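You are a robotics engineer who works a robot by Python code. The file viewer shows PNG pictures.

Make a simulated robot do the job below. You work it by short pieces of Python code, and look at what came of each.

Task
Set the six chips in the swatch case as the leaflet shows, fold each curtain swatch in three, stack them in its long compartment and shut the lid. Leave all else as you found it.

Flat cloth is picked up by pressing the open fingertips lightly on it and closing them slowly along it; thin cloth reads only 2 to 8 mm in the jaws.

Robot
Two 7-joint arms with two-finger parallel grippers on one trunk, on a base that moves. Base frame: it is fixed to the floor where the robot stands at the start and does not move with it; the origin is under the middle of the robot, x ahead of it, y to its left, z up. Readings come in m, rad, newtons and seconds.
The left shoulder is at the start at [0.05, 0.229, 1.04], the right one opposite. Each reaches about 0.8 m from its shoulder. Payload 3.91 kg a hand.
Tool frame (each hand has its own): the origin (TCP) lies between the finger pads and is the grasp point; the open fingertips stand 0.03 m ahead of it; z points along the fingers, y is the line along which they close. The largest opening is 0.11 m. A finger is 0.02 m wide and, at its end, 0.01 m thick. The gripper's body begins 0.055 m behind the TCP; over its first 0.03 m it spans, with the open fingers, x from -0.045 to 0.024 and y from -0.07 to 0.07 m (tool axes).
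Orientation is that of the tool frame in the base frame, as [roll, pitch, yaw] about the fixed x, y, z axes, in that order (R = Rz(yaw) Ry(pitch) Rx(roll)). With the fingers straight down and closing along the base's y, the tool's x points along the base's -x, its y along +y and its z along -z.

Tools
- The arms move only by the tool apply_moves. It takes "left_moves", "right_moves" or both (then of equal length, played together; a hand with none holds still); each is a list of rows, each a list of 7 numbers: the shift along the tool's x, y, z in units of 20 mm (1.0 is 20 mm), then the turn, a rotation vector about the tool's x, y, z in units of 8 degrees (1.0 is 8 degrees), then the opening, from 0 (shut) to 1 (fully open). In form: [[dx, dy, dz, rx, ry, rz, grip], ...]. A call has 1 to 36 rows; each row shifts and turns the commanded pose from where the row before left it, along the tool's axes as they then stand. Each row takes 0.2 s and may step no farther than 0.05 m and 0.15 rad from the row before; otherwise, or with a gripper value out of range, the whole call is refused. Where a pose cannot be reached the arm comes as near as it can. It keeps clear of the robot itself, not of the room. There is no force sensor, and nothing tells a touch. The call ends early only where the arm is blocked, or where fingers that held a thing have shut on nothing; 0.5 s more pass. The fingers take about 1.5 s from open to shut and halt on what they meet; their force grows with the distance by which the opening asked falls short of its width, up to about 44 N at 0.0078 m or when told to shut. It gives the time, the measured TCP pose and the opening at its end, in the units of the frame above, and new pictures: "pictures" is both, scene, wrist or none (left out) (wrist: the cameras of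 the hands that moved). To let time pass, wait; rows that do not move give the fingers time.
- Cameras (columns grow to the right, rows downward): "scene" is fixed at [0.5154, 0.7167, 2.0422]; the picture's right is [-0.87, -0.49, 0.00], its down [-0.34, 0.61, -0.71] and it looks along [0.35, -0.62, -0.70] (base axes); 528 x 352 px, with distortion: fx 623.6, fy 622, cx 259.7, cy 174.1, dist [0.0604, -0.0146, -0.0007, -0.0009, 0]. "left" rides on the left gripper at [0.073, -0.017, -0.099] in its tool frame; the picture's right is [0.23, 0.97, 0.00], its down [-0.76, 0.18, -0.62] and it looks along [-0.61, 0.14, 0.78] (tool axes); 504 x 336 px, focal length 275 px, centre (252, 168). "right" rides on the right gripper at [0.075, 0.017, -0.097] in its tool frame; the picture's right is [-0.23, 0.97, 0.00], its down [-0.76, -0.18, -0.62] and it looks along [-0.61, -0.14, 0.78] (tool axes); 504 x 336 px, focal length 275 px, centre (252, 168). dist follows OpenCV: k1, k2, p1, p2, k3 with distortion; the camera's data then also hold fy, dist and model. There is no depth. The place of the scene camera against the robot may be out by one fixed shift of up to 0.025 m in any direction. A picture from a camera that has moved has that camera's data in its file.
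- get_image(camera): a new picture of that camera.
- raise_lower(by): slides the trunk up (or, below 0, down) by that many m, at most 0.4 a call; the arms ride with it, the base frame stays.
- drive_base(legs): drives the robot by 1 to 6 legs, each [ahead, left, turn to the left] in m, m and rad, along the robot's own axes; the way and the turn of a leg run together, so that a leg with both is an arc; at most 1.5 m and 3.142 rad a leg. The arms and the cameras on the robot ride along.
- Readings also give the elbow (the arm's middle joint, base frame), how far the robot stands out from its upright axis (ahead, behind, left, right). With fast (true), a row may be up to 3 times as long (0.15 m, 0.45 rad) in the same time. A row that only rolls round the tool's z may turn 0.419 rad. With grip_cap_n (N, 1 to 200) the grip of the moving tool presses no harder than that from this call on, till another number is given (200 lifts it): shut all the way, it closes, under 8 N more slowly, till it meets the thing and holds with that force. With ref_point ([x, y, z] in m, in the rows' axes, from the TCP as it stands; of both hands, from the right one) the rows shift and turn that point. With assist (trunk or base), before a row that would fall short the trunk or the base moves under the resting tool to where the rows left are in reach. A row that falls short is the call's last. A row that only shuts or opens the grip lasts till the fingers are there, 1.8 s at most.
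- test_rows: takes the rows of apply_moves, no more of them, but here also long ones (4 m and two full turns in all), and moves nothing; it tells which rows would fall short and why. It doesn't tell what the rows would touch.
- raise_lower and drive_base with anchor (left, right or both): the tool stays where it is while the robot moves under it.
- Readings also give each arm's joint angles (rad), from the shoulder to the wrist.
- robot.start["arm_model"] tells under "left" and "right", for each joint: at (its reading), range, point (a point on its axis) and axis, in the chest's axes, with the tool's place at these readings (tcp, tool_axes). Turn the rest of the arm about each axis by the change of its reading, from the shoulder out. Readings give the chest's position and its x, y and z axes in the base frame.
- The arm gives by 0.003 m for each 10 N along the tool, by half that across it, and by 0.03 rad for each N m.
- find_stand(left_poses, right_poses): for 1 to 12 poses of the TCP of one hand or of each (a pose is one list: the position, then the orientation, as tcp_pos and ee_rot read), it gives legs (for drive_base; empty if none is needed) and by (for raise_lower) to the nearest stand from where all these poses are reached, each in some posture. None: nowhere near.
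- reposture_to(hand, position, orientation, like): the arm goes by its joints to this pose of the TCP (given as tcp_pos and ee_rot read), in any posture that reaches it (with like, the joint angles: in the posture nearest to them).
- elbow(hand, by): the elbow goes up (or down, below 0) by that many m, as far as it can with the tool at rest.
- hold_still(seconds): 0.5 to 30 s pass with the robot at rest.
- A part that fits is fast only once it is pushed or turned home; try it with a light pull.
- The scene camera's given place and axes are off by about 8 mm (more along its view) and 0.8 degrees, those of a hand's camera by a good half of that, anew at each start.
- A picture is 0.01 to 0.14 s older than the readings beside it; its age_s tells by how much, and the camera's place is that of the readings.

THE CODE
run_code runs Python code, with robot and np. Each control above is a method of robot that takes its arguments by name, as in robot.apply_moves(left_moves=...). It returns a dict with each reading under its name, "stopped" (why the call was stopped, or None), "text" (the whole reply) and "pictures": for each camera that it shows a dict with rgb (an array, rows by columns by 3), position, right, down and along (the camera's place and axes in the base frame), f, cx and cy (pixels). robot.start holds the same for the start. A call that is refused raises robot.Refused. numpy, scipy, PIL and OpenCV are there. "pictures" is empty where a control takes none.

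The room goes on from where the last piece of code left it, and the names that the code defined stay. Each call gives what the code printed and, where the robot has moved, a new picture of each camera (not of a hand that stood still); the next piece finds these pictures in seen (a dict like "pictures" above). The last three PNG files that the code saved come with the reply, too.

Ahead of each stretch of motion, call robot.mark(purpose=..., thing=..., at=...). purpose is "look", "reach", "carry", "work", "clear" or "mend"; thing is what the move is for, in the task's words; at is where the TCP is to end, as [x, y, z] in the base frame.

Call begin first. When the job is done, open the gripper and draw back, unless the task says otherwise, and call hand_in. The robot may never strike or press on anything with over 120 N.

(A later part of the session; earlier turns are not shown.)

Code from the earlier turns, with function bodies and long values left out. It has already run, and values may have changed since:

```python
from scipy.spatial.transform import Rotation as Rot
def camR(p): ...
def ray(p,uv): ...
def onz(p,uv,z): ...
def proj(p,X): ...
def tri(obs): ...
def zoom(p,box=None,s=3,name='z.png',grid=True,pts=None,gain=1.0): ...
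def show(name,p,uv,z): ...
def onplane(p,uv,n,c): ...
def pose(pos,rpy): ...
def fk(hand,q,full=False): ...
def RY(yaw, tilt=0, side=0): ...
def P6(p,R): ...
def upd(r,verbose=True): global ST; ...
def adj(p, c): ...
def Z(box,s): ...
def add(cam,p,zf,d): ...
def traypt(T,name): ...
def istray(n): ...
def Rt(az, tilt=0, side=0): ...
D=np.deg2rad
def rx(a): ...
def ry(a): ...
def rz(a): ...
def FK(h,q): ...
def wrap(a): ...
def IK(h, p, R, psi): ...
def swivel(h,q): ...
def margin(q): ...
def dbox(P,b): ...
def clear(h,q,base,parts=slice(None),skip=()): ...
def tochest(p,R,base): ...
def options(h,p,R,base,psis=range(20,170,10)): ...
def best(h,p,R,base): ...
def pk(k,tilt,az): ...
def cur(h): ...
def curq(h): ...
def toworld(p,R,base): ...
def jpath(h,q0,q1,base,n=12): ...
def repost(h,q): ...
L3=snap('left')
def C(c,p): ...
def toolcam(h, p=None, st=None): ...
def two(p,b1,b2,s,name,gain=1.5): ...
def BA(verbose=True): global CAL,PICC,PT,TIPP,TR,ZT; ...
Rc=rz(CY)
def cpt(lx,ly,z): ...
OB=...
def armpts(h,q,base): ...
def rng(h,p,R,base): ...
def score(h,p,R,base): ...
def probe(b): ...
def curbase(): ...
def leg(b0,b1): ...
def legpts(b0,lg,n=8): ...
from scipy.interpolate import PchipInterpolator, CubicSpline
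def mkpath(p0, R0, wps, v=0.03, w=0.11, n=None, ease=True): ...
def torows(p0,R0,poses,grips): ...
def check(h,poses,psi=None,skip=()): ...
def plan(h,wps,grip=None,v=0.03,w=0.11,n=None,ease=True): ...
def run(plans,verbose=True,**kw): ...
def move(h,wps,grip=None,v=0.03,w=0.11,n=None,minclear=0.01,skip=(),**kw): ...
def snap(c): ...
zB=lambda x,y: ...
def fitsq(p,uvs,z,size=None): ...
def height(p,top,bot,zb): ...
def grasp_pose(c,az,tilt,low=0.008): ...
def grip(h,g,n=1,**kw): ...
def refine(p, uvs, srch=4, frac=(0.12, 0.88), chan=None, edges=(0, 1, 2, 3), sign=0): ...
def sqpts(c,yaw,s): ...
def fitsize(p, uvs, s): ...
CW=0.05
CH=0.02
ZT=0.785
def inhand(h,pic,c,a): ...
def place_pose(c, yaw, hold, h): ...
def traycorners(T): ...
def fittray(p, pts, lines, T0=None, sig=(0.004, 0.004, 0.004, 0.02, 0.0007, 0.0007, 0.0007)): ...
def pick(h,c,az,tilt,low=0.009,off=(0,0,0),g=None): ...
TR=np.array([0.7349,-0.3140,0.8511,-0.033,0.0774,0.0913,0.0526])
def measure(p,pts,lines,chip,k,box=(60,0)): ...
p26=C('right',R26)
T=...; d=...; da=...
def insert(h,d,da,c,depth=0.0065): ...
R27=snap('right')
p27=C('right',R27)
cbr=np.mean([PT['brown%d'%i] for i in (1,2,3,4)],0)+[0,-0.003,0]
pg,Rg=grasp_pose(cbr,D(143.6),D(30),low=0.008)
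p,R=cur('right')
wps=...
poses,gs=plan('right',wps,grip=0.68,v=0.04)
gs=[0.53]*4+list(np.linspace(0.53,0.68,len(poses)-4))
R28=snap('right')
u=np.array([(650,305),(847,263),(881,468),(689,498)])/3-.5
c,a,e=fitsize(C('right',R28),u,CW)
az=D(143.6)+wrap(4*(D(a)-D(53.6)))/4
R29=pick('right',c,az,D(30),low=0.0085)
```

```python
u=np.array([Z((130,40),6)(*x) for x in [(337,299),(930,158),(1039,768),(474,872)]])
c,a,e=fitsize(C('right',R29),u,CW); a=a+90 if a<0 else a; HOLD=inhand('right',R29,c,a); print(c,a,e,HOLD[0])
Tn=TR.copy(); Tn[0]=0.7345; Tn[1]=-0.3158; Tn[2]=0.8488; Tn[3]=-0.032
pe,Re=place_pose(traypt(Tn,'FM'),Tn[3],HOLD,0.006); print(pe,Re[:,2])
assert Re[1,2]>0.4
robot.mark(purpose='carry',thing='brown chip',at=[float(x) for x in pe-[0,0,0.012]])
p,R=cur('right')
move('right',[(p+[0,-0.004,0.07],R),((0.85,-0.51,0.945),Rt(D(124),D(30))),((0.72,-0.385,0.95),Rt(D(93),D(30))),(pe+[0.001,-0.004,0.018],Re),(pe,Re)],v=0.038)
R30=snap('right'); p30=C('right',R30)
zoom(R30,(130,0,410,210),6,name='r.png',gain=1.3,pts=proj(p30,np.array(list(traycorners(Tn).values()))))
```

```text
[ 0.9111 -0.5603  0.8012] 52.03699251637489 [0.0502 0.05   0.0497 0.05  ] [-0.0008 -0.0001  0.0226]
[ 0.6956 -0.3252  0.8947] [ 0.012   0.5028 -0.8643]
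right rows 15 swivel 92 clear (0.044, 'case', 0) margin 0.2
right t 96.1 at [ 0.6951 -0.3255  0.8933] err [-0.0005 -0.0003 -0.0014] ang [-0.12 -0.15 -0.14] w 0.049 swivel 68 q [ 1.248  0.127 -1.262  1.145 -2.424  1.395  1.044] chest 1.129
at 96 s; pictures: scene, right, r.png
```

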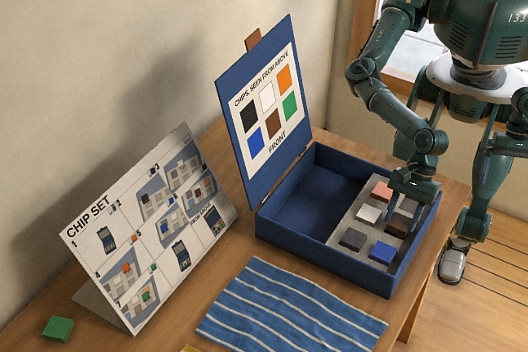

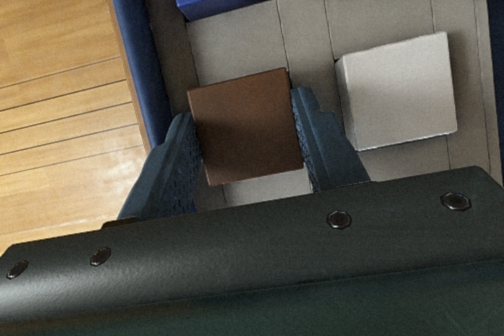

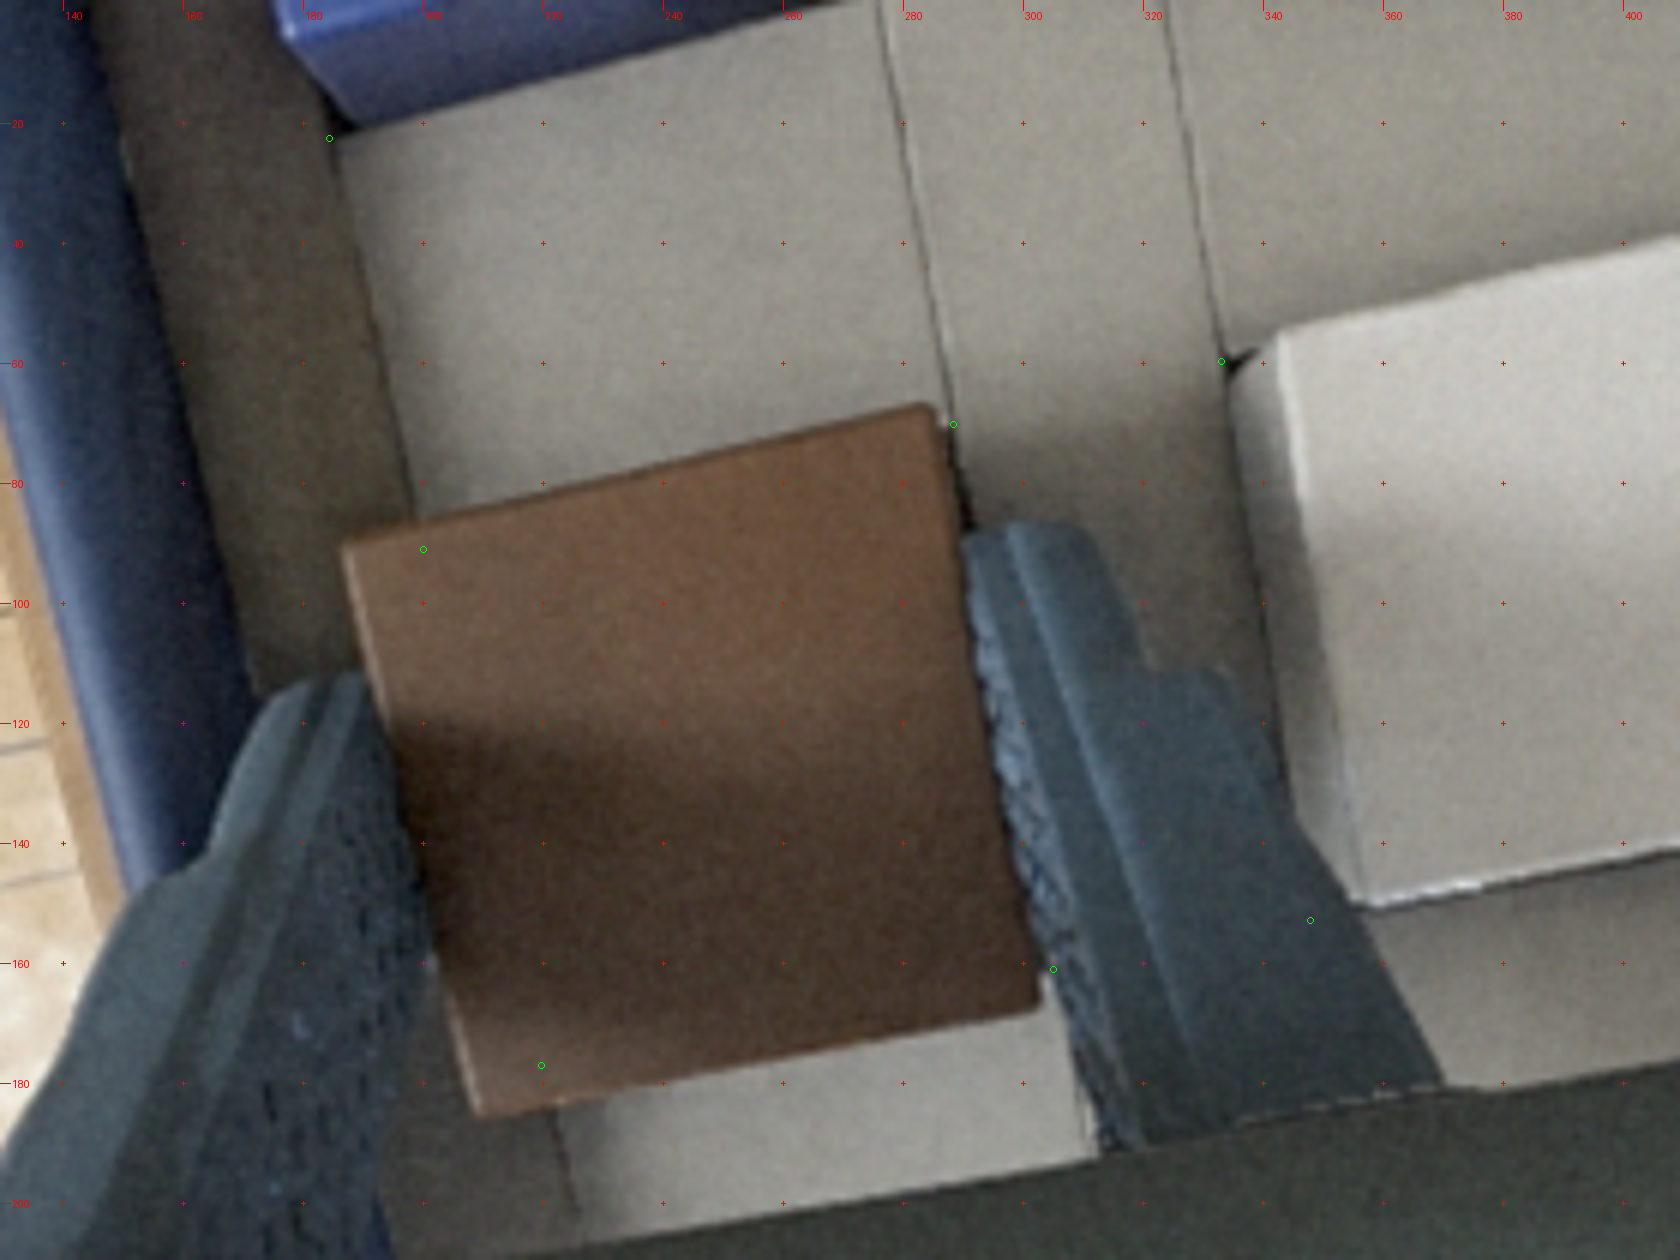

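```python
d,da,c,T=measure(p30,{'FL.fr':(332,138),'BM.fl':(1221,359),'FM.bl':(952,426)},
 [('FL','r',(830,4)),('FM','f',(416,518)),('FM','f',(555,1110)),('FM','f',(583,1235)),('FM','b',(878,5)),('FM','b',(1085,1130)),('BM','f',(1168,5)),('BM','f',(1277,740))],[(340,542),(934,399),(1045,1009),(476,1120)],'FM',box=(130,0))
assert np.abs(d[:2]).max()<0.004 and d[2]<-0.002
insert('right',d,da,c,depth=0.006)
R31=snap('right'); p31=C('right',R31)
zoom(R31,(130,0,410,210),4,name='r.png',gain=1.3,pts=proj(p31,np.array(list(traycorners(T).values()))))
```

```text
tray fit [ 0.7346 -0.3156  0.8482 -0.032   0.0774  0.0913  0.0526] res [-0.   0.2  0.   0.3  0.3 -0.4  0.2  0.4 -0.3 -0.2 -0.  -0.4 -0.6  0.7]
chip [ 0.6945 -0.3153  0.8743] -1.6802017044234887 [0.05   0.0498 0.05   0.0502] offset to rim level [ 0.0014  0.0009 -0.006 ] yaw -0.15136763557629299
right t 97.3 at [ 0.6972 -0.324   0.8811] err [ 0.0007  0.0006 -0.0002] ang [0.   0.06 0.3 ] w 0.049 swivel 68 q [ 1.23   0.127 -1.271  1.131 -2.433  1.368  1.042] chest 1.129
at 97 s; pictures: scene, right, r.png
```

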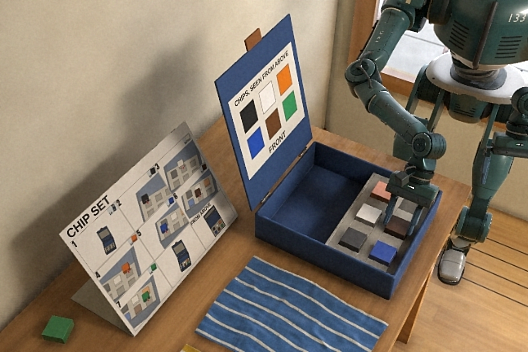

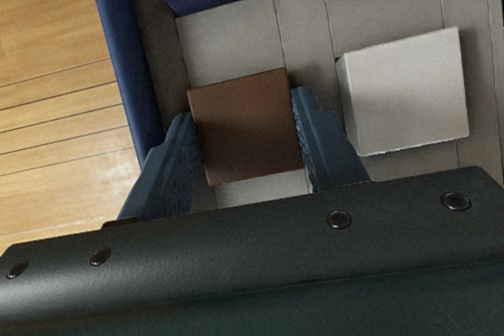

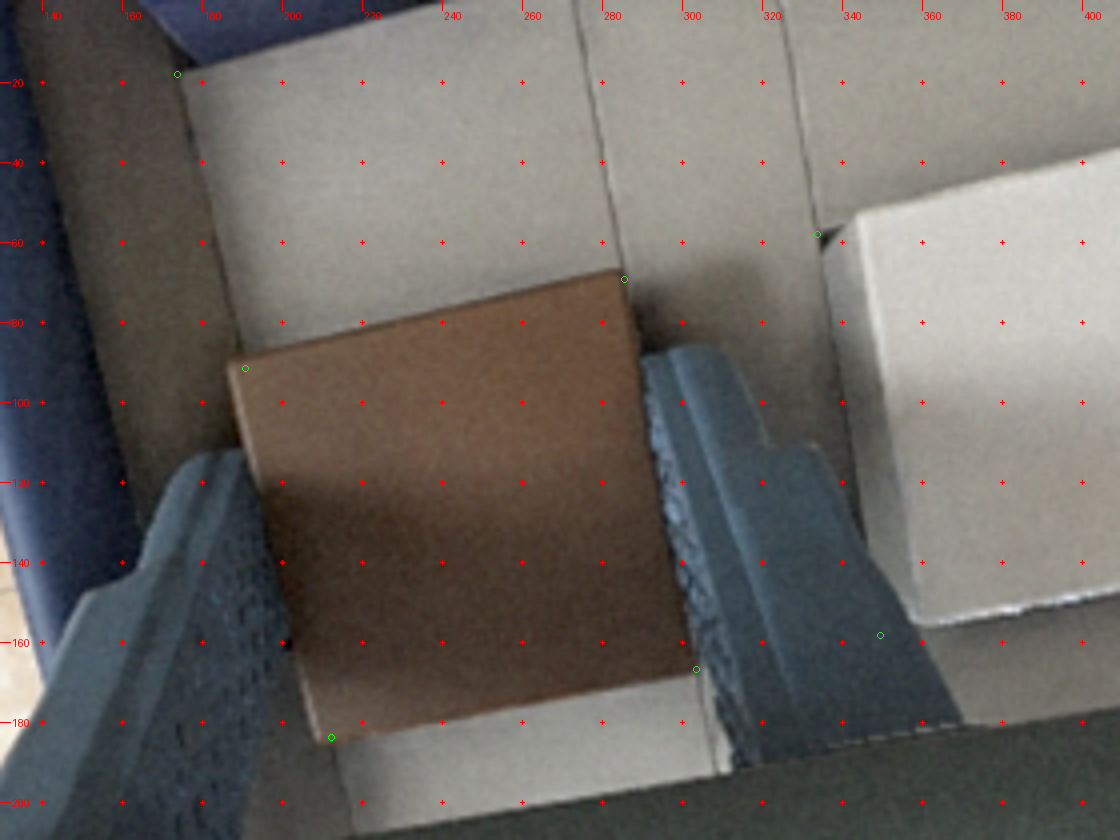

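```python
robot.mark(purpose='clear',thing='brown chip',at=[0.86,-0.50,0.99])
grip('right',0.53)
p,R=cur('right')
move('right',[(p+[0,-0.006,0.05],R),((0.76,-0.42,0.985),Rt(D(93),D(30))),((0.85,-0.50,0.99),Rt(D(100),D(30)))],v=0.04)
R32=snap('right'); zoom(R32,name='r.png',gain=1.2)
cg=np.array([1.251,0.283,0.804])
def fs(**kw):
    r=robot.find_stand(**kw)
    if r.get('legs') is None: return None
    b=curbase()
    for lg in r['legs']: b=legpts(b,lg,2)[-1]
    return np.round([b[0],b[1],np.rad2deg(b[2]),b[3]+r['by']],3)
for az,tl in ((-75,30),(-75,45),(-75,55),(15,30),(15,45)):
    pg,Rg=grasp_pose(cg,D(az),D(tl)); print(az,tl,fs(left_poses=[P6(pg,Rg)]),fs(right_poses=[P6(pg,Rg)]))
```

```text
right t 97.9 at [ 0.6969 -0.3241  0.8822] err [-0.0003 -0.0001  0.0011] ang [0. 0. 0.] w 0.058 swivel 68 q [ 1.232  0.127 -1.271  1.131 -2.431  1.37   1.042] chest 1.129
right rows 10 swivel 68 clear (0.05, 'case', 0) margin 0.28
right t 100.3 at [ 0.8495 -0.5004  0.9901] err [-0.0005 -0.0004  0.0001] ang [ 0.3  -0.23 -0.29] w 0.058 swivel 71 q [ 1.185  0.84  -1.04   2.217 -2.126  1.679  1.063] chest 1.129
-75 30 None None
-75 45 None None
-75 55 None None
15 30 None [ 0.419  0.232 92.7    1.029]
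15 45 None [ 0.426  0.082 92.7    0.829]
at 100 s; pictures: scene, right, r.png
```

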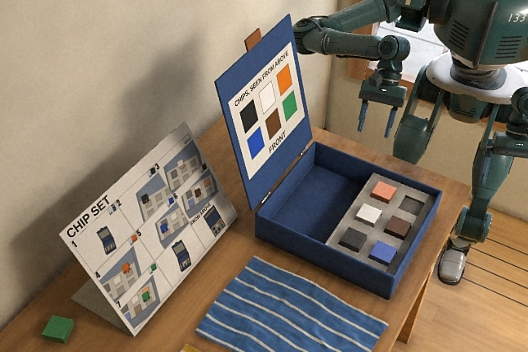

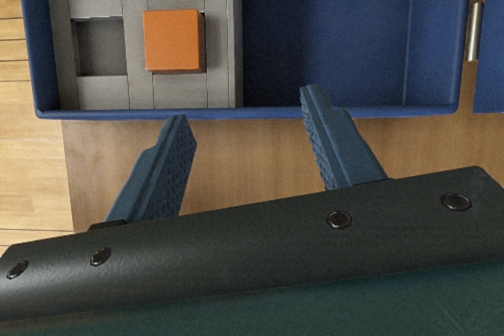

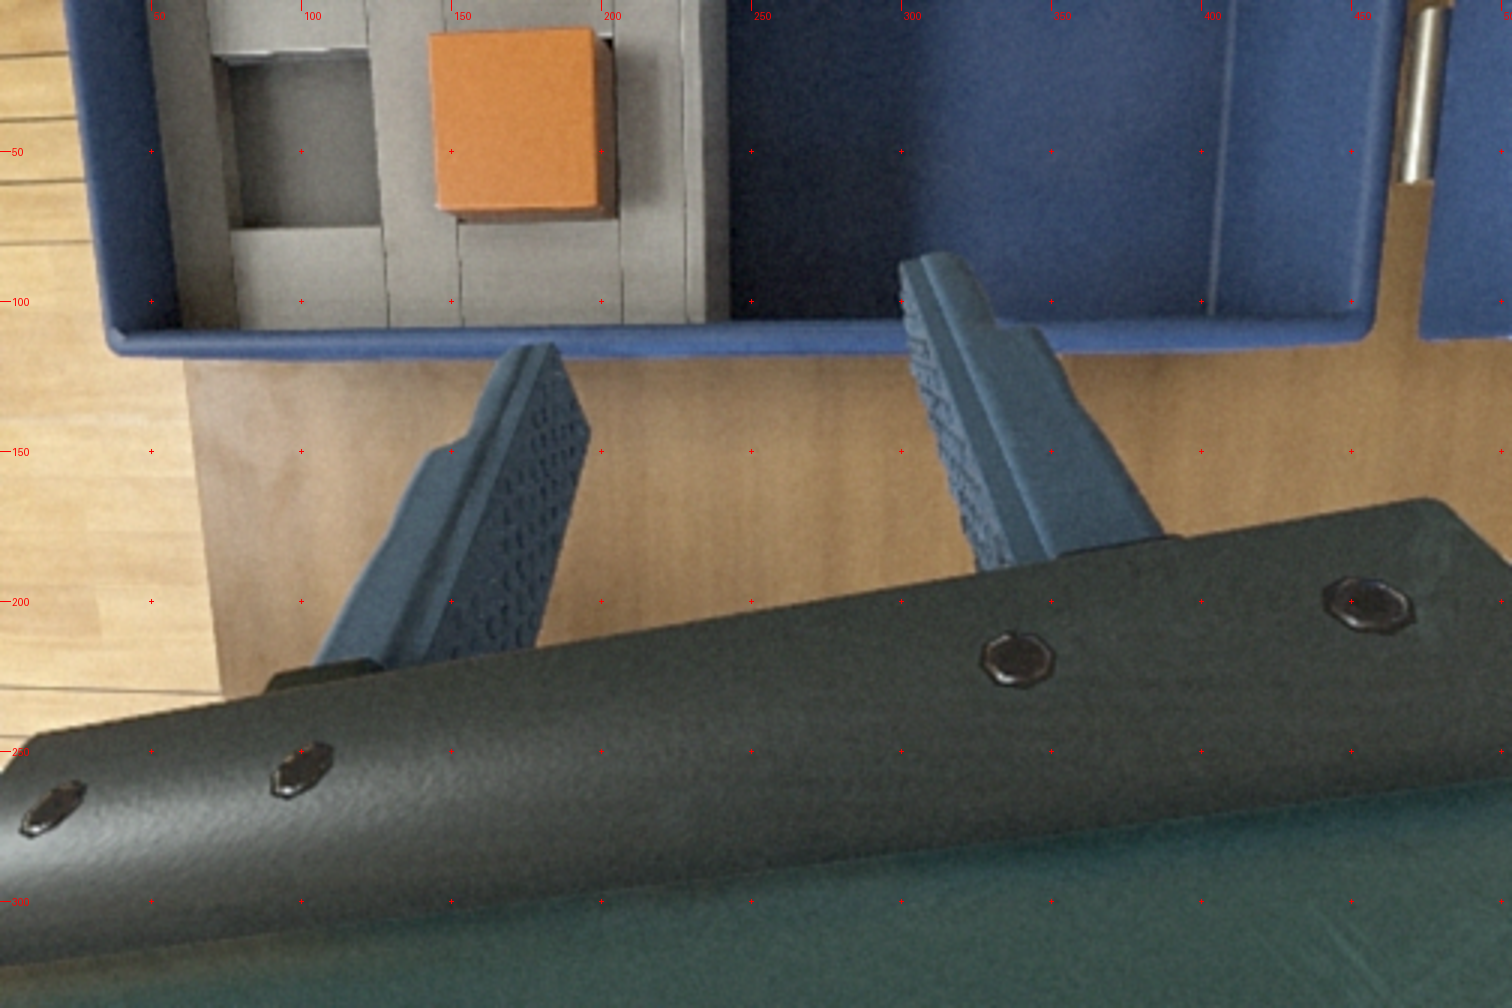

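```python
S2=snap('scene'); Sc=C('scene',S2); b=curbase(); print(b)
pts=[]
for zz in (0.75,0.785):
    for a in np.arange(0,360,15): pts.append(np.array([b[0],b[1],zz])+rz(b[2])@[0.17*np.cos(D(a)),0.17*np.sin(D(a)),0])
zoom(S2,(370,0,528,300),4,name='s.png',gain=1.3,pts=proj(Sc,np.array(pts)))
for n,uv in [('ring R',(425,70)),('ring L',(526,84)),('hip R',(418,85)),('thigh R',(400,125))]:
    for f in (0,0.06):
        X=onplane(Sc,uv,[np.cos(b[2]),np.sin(b[2]),0],np.cos(b[2])*b[0]+np.sin(b[2])*b[1]+f); print(n,f,rz(b[2]).T@(X-[b[0],b[1],0]))
print('table edge',onz(C('left',L3),(115/1,158),ZT) if 0 else '',onz(C('left',L3),np.array((320,520))/3,ZT),onz(C('left',L3),np.array((640,675))/3,ZT),onz(C('left',L3),np.array((0,368))/3,ZT))
```

```text
(0.7004, -0.9563, 1.6179132961634792, 1.129)
ring R 0 [ 0.     -0.1467  0.8715]
ring R 0.06 [ 0.06   -0.1376  0.9124]
ring L 0 [-0.      0.1425  0.9142]
ring L 0.06 [0.06   0.1413 0.9536]
hip R 0 [-0.     -0.1571  0.8104]
hip R 0.06 [ 0.06   -0.1476  0.8535]
thigh R 0 [-0.     -0.1853  0.6325]
thigh R 0.06 [ 0.06   -0.1748  0.6821]
table edge  [0.6181 0.2821 0.785 ] [0.6093 0.1322 0.785 ] [0.6245 0.4086 0.785 ]
at 100 s; pictures: s.png
```

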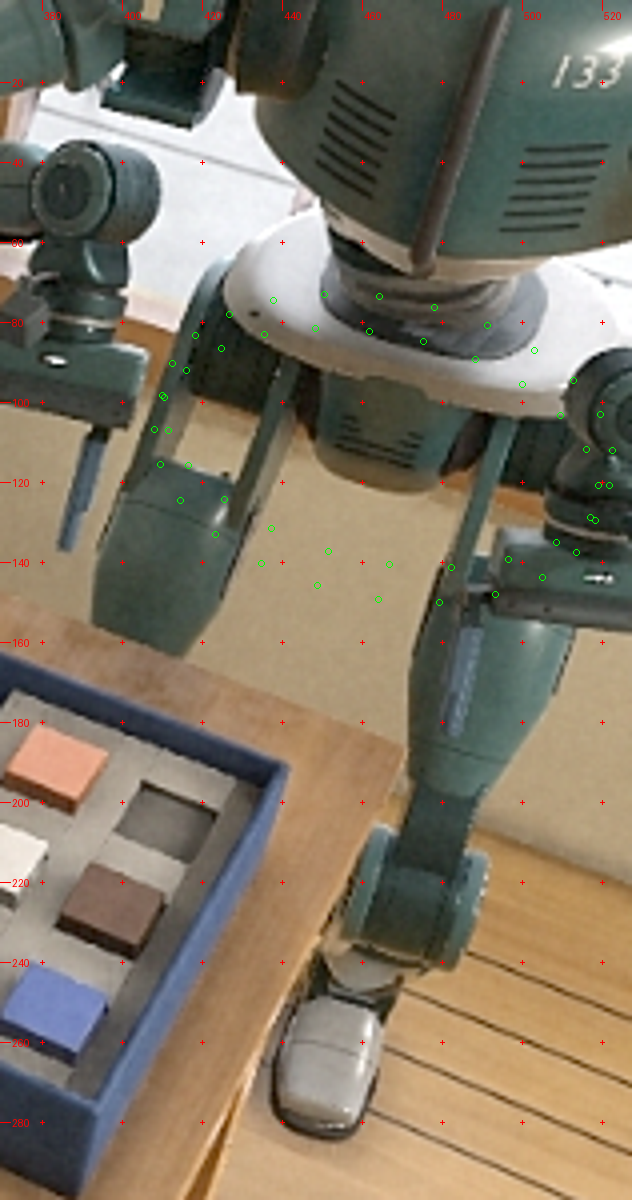

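```python
OB['leafback']=(np.array([1.268,0.0,0.915]),Rc@ry(D(-9)),np.array([0.003,0.21,0.132]))
bg=(0.395,0.43,D(76),1.129)
for tl,off in ((45,0.018),(40,0.018),(45,0.0)):
    pg,Rg=grasp_pose(cg,D(-75),D(tl)); pg=pg-rz(D(15))@[off,0,0]
    pc,Rcc=tochest(pg,Rg,bg); print(tl,off,pg,np.linalg.norm(pc-0.19*Rcc[:,2]-[0.05,-0.229,0]))
    for o in options('right',pg,Rg,bg,range(0,121,30)):
        if o[1][5]>0: print('   ',o[0],o[1],round(o[2],2),clear('right',o[1],bg))
b0=curbase(); b1=(0.33,-0.96,D(90),b0[3]); legs=[leg(b0,b1),leg(b1,bg)]; print(legs)
for bb,lg in ((b0,legs[0]),(b1,legs[1])):
    for x in legpts(bb,lg,6): print(np.round(x,3),clear('right',curq('right'),x),clear('left',curq('left'),x))
def probe(b):
    b=(b[0],b[1],D(b[2]),1.129); out={}
    for h,sg in (('left',1),('right',-1)):
        out[h+'_poses']=[P6(*toworld(np.array([0.05+0.54*np.cos(D(a)),sg*(0.229+0.54*np.sin(D(a))),-0.19]),Rt(sg*D(a),0),b)) for a in (-20,45,110)]
    print(np.round(b,2),fs(**out))
probe((0.39,0.45,78)); probe((0.25,0.75,78)); probe((0.36,0.6,3))
```

```text
45 0.018 [1.23   0.292  0.8213] 0.5918490536904523
    0 [0.3299 0.9198 1.1643 0.6371 2.3771 1.4042 1.3631] 0.49 (0.043426406871192945, 'table')
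    30 [0.0927 1.005  0.8602 0.6371 2.8566 1.487  1.5069] 0.01 (0.043426406871192945, 'table')
    90 [-0.2836  1.2763  0.2015  0.6371 -2.4616  1.4237  1.8223] 0.4 (0.04342640687119317, 'table')
    120 [-0.2268  1.4356 -0.3533  0.6371 -1.9857  1.2926  1.9247] 0.6 (0.043426406871192945, 'table')
40 0.018 [1.2303 0.2908 0.8224] 0.591893849000666
    0 [0.3148 0.9474 1.1893 0.6365 2.4689 1.4252 1.318 ] 0.39 (0.050660371590112295, 'table')
    60 [-0.1712  1.145   0.6095  0.6365 -2.8491  1.4861  1.6336] 0.01 (0.050660371590112184, 'table')
    90 [-0.3738  1.289   0.3009  0.6365 -2.3697  1.4023  1.7766] 0.49 (0.05066037159011174, 'table')
    120 [-0.4403  1.4481 -0.133   0.6365 -1.8934  1.2627  1.8667] 0.6 (0.05066037159011152, 'table')
45 0.0 [1.2473 0.2967 0.8213] 0.6085019145807388
    0 [0.4758 1.0622 1.0378 0.3228 2.3527 1.3018 1.4776] 0.29 (0.0434264068711925, 'table')
    30 [0.3443 1.1171 0.6371 0.3228 2.8513 1.3452 1.5525] 0.01 (0.043426406871191946, 'table')
    90 [ 0.2804  1.2737 -0.3395  0.3228 -2.436   1.3115  1.7173] 0.29 (0.043426406871192945, 'table')
    120 [ 0.4804  1.3369 -1.0499  0.3228 -1.9339  1.2423  1.7682] 0.29 (0.04342640687119317, 'table')
[[0.005026747255103544, 0.3704186395860865, -0.04711696936858267], [1.39101852564891, 0.10514426065005428, -0.24434609527920603]]
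[ 0.7   -0.956  1.618  1.129] (0.11686115477559918, 'lid') (0.13846347621946242, 'case')
[ 0.626 -0.958  1.608  1.129] (0.129720554516235, 'lid') (0.16297476283422685, 'table')
[ 0.552 -0.96   1.599  1.129] (0.14453108779141804, 'lid') (0.19479577310132304, 'table')
[ 0.478 -0.961  1.59   1.129] (0.16935093207937946, 'case') (0.24324152717746317, 'table')
[ 0.404 -0.961  1.58   1.129] (0.1716820735458498, 'case') (0.3005124903000242, 'table')
[ 0.33  -0.96   1.571  1.129] (0.18430183729392105, 'case') (0.3625088064895131, 'table')
[ 0.33  -0.96   1.571  1.129] (0.18430183729392105, 'case') (0.3625088064895132, 'table')
[ 0.316 -0.681  1.522  1.129] (0.11268628670271441, 'case') (0.3672528512534189, 'table')
[ 0.315 -0.402  1.473  1.129] (0.11268628670271441, 'case') (0.35956915160625563, 'table')
[ 0.328 -0.124  1.424  1.129] (0.18791864468655106, 'case') (0.3396720944084604, 'table')
[0.355 0.154 1.375 1.129] (0.19868628670271432, 'table') (0.30823210934613765, 'table')
[0.395 0.43  1.326 1.129] (0.19868628670271432, 'table') (0.26678966275415594, 'table')
[0.39 0.45 1.36 1.13] None
[0.25 0.75 1.36 1.13] None
[0.36 0.6  0.05 1.13] None
at 100 s; pictures: scene
```

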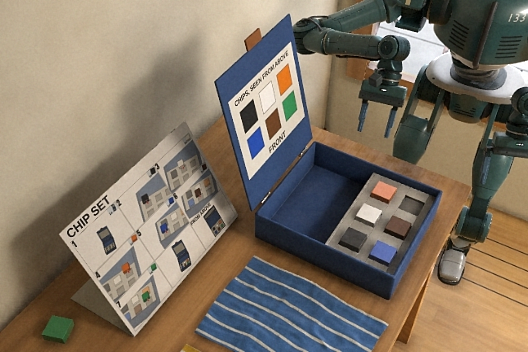

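```python
robot.mark(purpose='reach',thing='green chip',at=[1.23,0.292,0.82])
b2=(0.35,0.10,D(79),b0[3])
r=upd(robot.drive_base(legs=[leg(b0,b1),leg(b1,b2)])); print(curbase(),r['stands out'])
L6=snap('left');R33=snap('right'); zoom(R33,name='r.png')
probe((0.39,0.45,79)); probe((0.25,0.75,79)); probe((0.36,0.6,-11))
```

```text
t 109.4 stopped None base [0.3485, 0.1057, 1.376] chest z 1.1289
  left [0.2598, 0.5324, 0.9104] [-3.14, -0.437, 1.642] 0.1102 el [-0.0209, 0.4332, 0.9959] q [0.941, 0.752, -1.073, 2.295, -2.353, 1.885, 1.496]
  right [0.6039, 0.5147, 0.9897] [3.135, -0.525, 1.501] 0.058 el [0.8399, 0.2739, 1.056] q [1.185, 0.84, -1.042, 2.215, -2.126, 1.681, 1.063]
(0.3511, 0.1071, 1.3774995065190967, 1.1289) [0.48, 0.3, 0.5, 0.52]
[0.39 0.45 1.38 1.13] [ 0.423  0.475 78.925  1.129]
[0.25 0.75 1.38 1.13] [ 0.26   0.813 78.925  1.129]
[ 0.36  0.6  -0.19  1.13] [  0.364   0.563 -11.087   1.129]
at 109 s; pictures: scene, right, left, r.png
```

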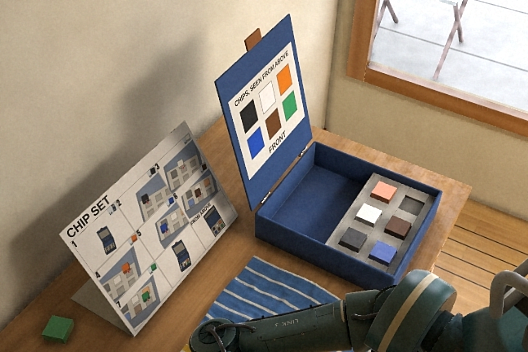

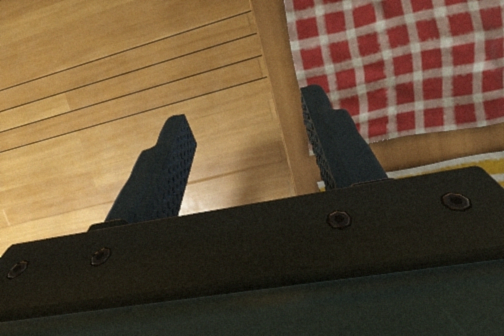

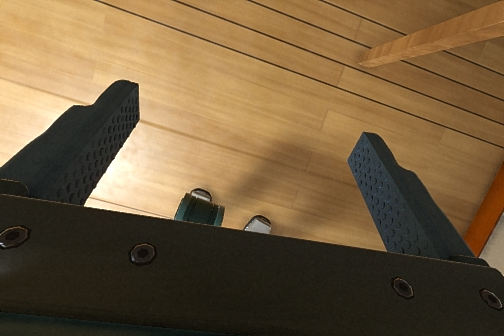

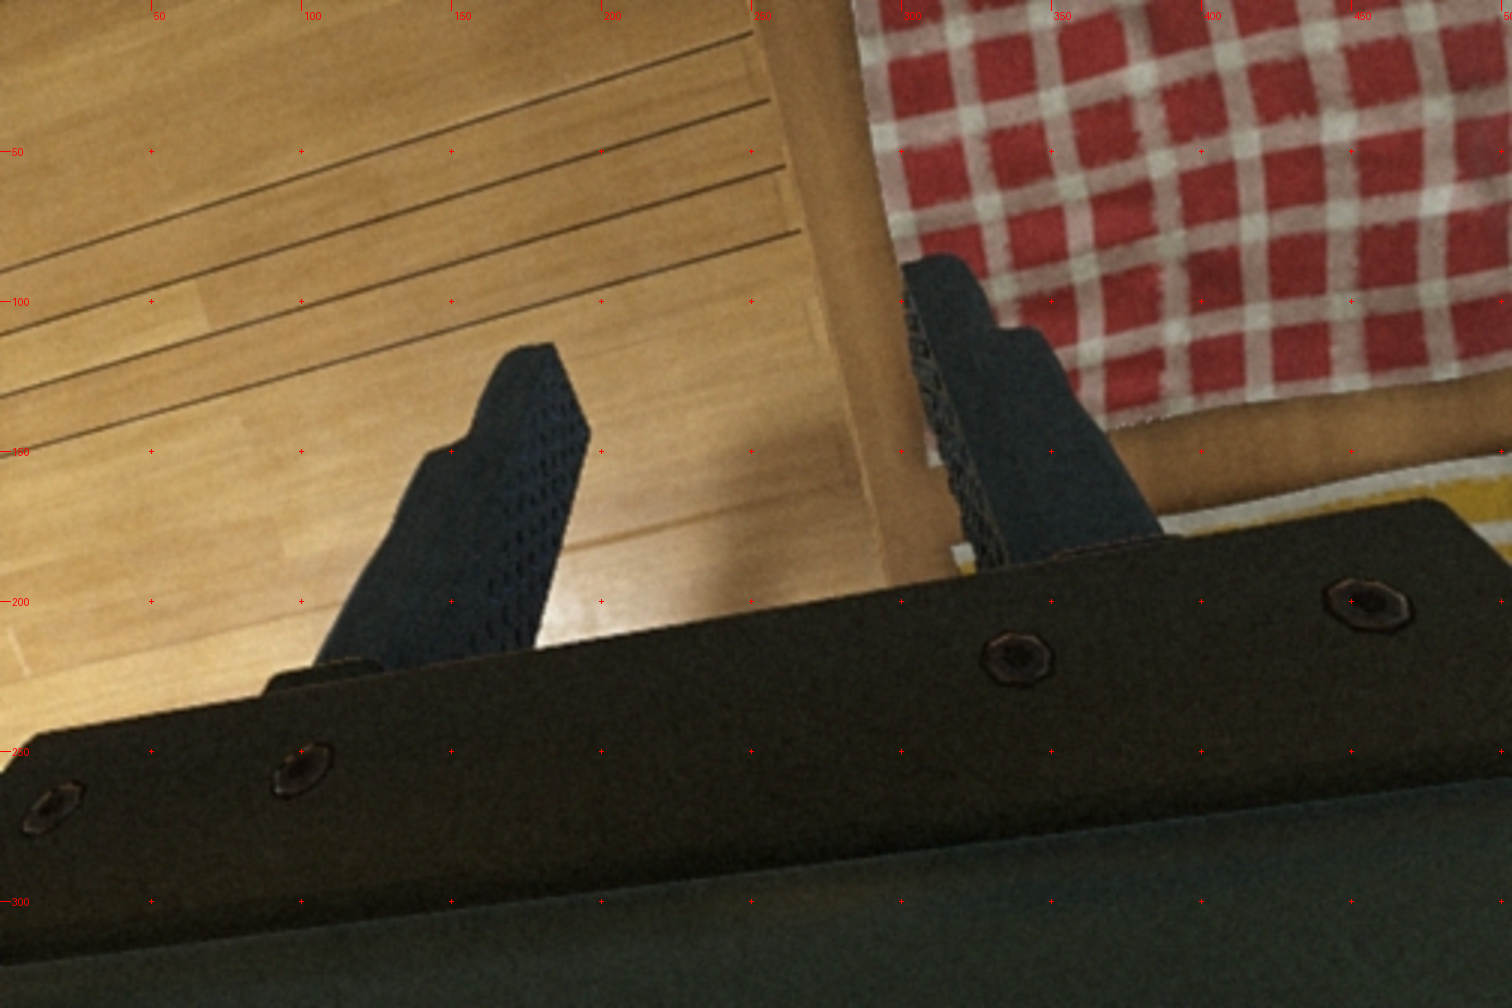

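```python
r=upd(robot.drive_base(legs=[leg(curbase(),(0.405,0.42,D(78)))])); print(curbase())
R34=snap('right')
pg,Rg=grasp_pose(cg,D(-75),D(42)); pg=pg-rz(D(15))@[0.012,0,0]
p,R=cur('right')
wps=[((0.92,0.72,0.97),Rt(D(25),D(30))),((1.12,0.50,0.94),Rt(D(-40),D(35))),(pg+[-0.01,0.03,0.075],Rg)]
def mkpath(p0,R0,wps,v=0.03,w=0.11,n=None,ease=True):
    Ps=np.array([p0]+[np.array(x[0],float) for x in wps]); Rs=[R0]+[x[1] for x in wps]
    seg=np.array([max(np.linalg.norm(Ps[i+1]-Ps[i])/v,Rot.from_matrix(Rs[i].T@Rs[i+1]).magnitude()/w,1e-3) for i in range(len(wps))])
    Rm=Rs[len(Rs)//2]; rv=np.array([Rot.from_matrix(Rm.T@R).as_rotvec() for R in Rs])
    u=np.concatenate([[0],np.cumsum(seg)]); f=PchipInterpolator(u,np.hstack([Ps,rv]))
    N=n or int(np.ceil(u[-1]+(2 if u[-1]>2 else 0.5)))
    vel=np.minimum(1,np.minimum(np.arange(N)+1,N-np.arange(N))/3.) if ease else np.ones(N)
    us=np.cumsum(vel)/vel.sum()*u[-1]; X=f(us)
    return [(x[:3],Rm@Rot.from_rotvec(x[3:]).as_matrix()) for x in X],us,u
pl=plan('right',wps,grip=0.95,v=0.04,w=0.125); rows=np.array(torows(p,R,*pl)); print(len(rows),np.linalg.norm(rows[:,:3],axis=1).max()*0.02,np.linalg.norm(rows[:,3:6],axis=1).max()*D(8))
print(robot.test_rows(right_moves=rows.tolist())['text']); check('right',pl[0],psi=D(95))
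```

```text
t 111.8 stopped None base [0.405, 0.4182, 1.359] chest z 1.129
  left [0.3211, 0.8457, 0.9103] [-3.14, -0.437, 1.623] 0.1102 el [0.038, 0.7508, 0.9959] q [0.941, 0.752, -1.073, 2.295, -2.353, 1.885, 1.496]
  right [0.6645, 0.8215, 0.9896] [3.136, -0.525, 1.484] 0.058 el [0.897, 0.577, 1.0559] q [1.185, 0.838, -1.042, 2.215, -2.126, 1.681, 1.063]
(0.4044, 0.4187, 1.3594166247369084, 1.129)
25 0.04132572737245332 0.12528699360071632
every row is in reach
right rows 25 swivel 95 clear (0.096, 'leaflet', 24) margin 0.08
at 112 s; pictures: scene, right, left
```

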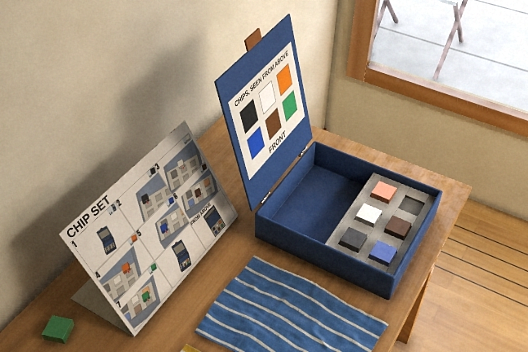

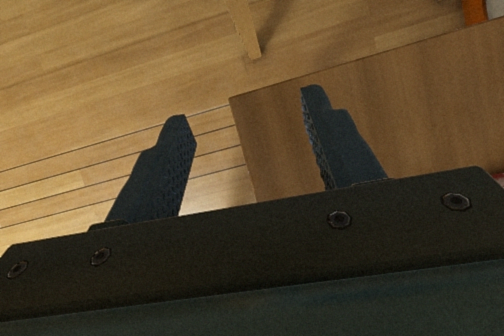

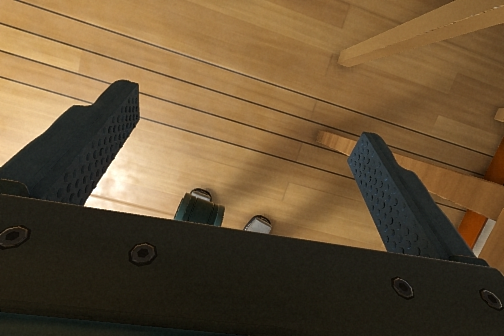

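```python
run({'right':pl})
R35=snap('right'); zoom(R35,name='r.png',gain=1.3)
```

```text
right t 117.1 at [1.2253 0.3224 0.8961] err [-0.0006 -0.0004 -0.0009] ang [0.05 0.26 0.07] w 0.104 swivel 126 q [ 0.789  1.731 -1.433  0.941 -1.794  1.389  2.   ] chest 1.1295
at 117 s; pictures: scene, right, r.png
```

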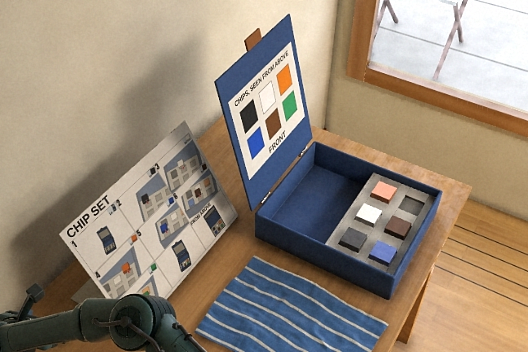

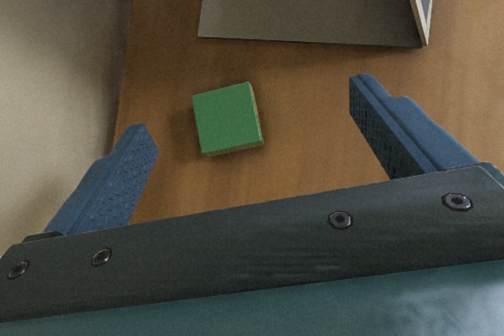

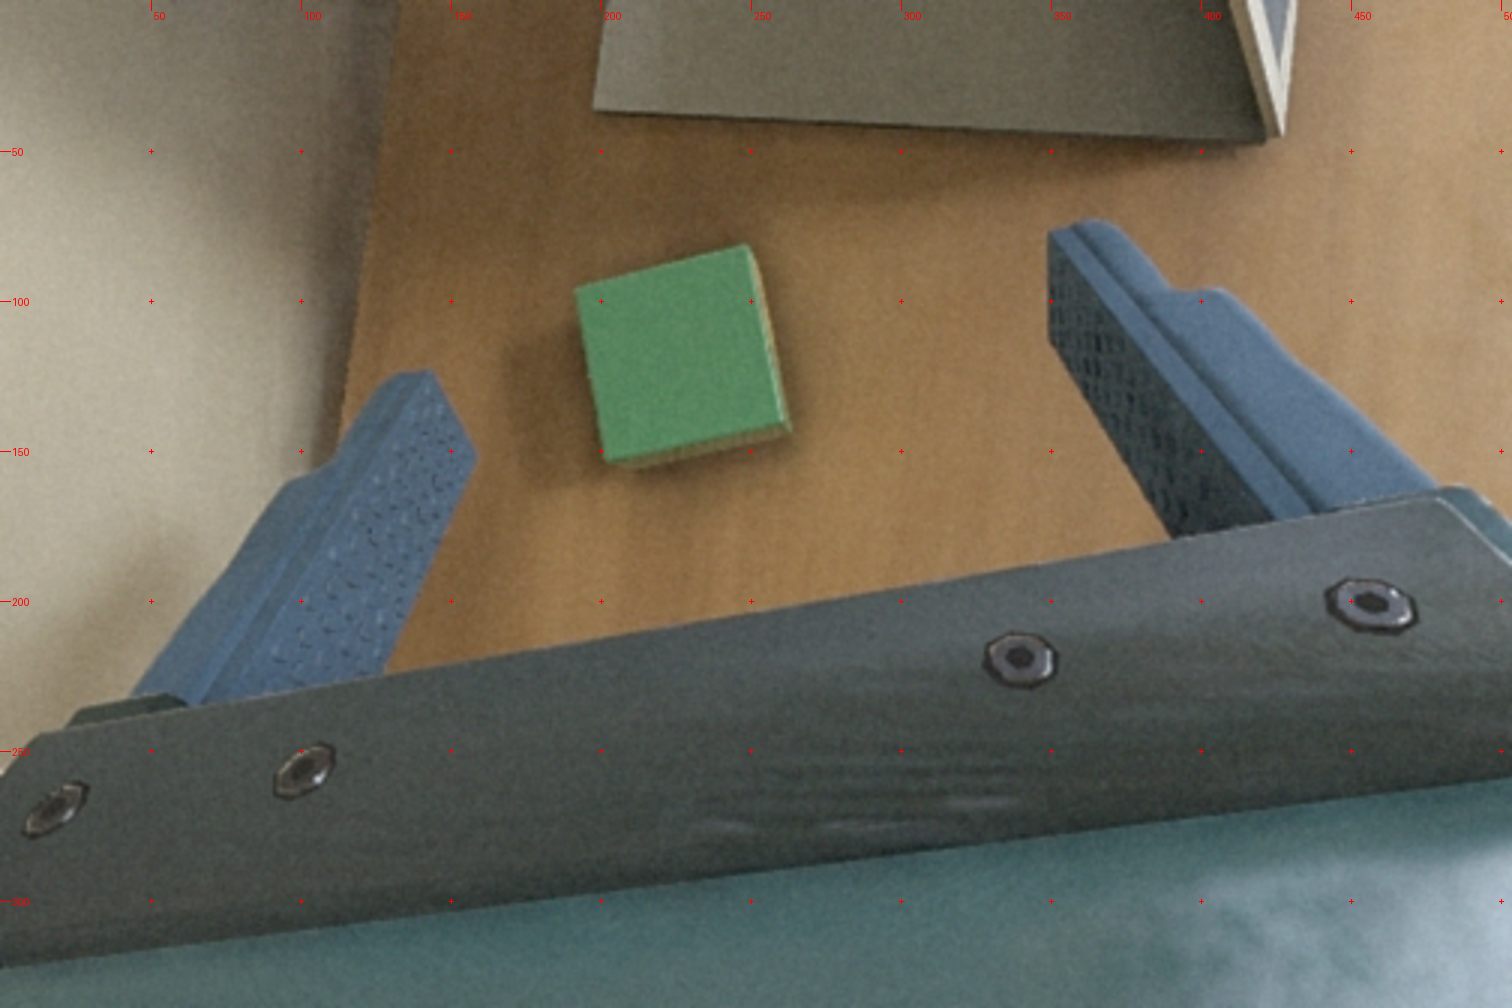

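```python
u=np.array([(574,288),(749,243),(784,422),(604,462)])/3-.5
c,a,e=fitsize(C('right',R35),u,CW); print(c,a,e,fitsq(C('right',R35),u,0.803))
c=fitsq(C('right',R35),u,0.802)[0]
pg,Rg=grasp_pose(c,D(a-90),D(42),low=0.007); pg=pg-rz(D(a))@[0.008,0,0]; print(pg)
pl=plan('right',[(pg+[-0.002,0.008,0.03],Rg),(pg,Rg)],grip=0.85,v=0.022); check('right',pl[0])
t=robot.test_rows(right_moves=torows(*cur('right'),*pl))['text']; print(t); assert t.startswith('every')
run({'right':pl})
R36=snap('right'); zoom(R36,name='r.png',gain=1.3)
```

```text
[1.2605 0.2882 0.7968] 15.770911799716233 [0.0502 0.0497 0.0506 0.0495] (array([1.2589, 0.2895, 0.803 ]), np.float64(15.770911799716256), array([0.0488, 0.0482, 0.0492, 0.048 ]))
[1.2478 0.3    0.821 ]
right rows 6 swivel 126 clear (0.047, 'table', 5) margin 0.21
every row is in reach
right t 118.7 at [1.2482 0.3008 0.8216] err [0.0004 0.0008 0.0006] ang [ 0.16  0.06 -0.39] w 0.095 swivel 142 q [ 0.644  1.478 -1.576  0.531 -1.548  1.166  1.861] chest 1.1295
at 119 s; pictures: scene, right, r.png
```

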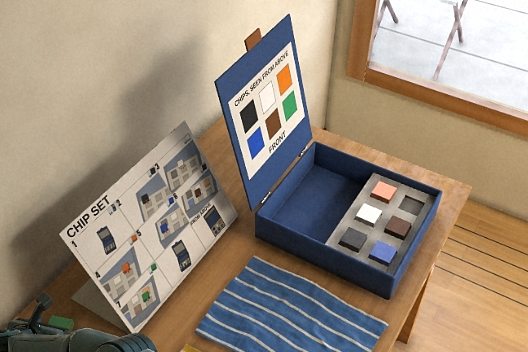

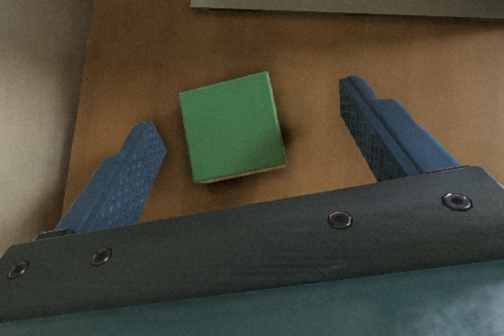

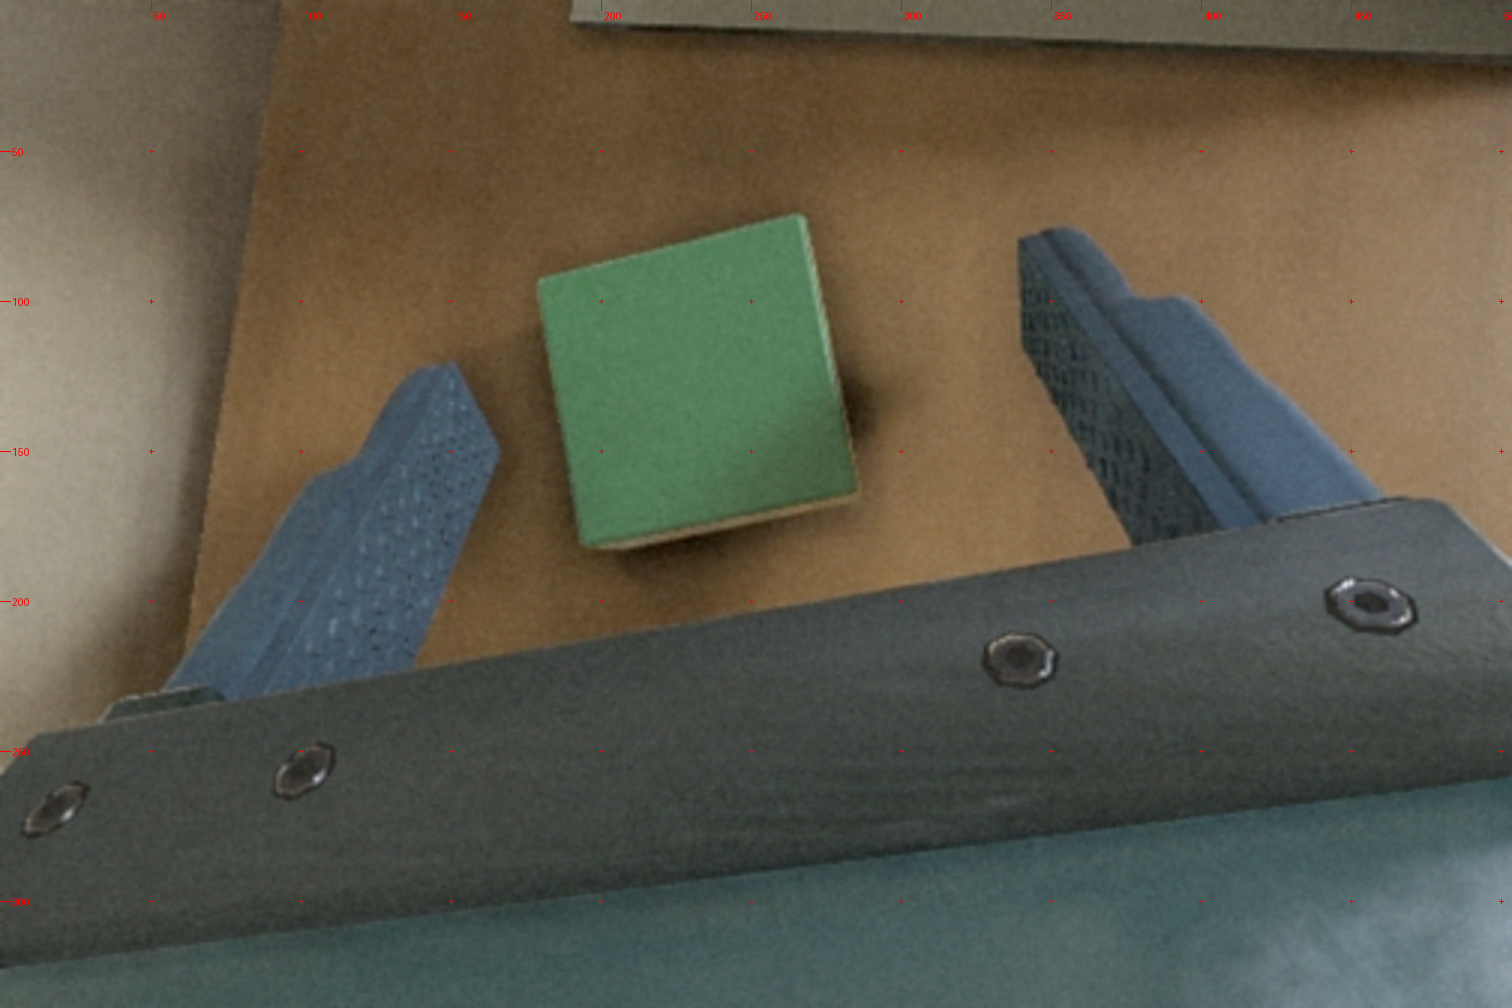

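```python
u=np.array([(536,280),(803,211),(857,491),(581,547)])/3-.5
c,a,e=fitsize(C('right',R36),u,CW); print(c,a,e)
pg,Rg=grasp_pose(c,D(a-90),D(42),low=0.008+c[2]-CH-ZT); p,R=cur('right'); dd=pg-p; ax=rz(D(a))[:,0]; dd-=ax*(dd@ax); print(dd)
run({'right':([(p+dd*0.5,Rg),(p+dd,Rg),(p+dd,Rg),(p+dd,Rg)],[0.78,0.68,0.55,0.0])},grip_cap_n=20)
R37=snap('right'); zoom(R37,(130,40,370,220),6,name='r.png',gain=1.3)
```

```text
[1.2606 0.287  0.7975] 15.830965383029925 [0.0501 0.05   0.0502 0.0497]
[ 0.0009 -0.0032 -0.0072]
right t 121.8 at [1.2494 0.2979 0.8145] err [0.0003 0.0003 0.0001] ang [-0.34 -0.26  0.22] w 0.0497 swivel 144 q [ 0.618  1.457 -1.585  0.508 -1.532  1.141  1.857] chest 1.1295
at 122 s; pictures: scene, right, r.png
```

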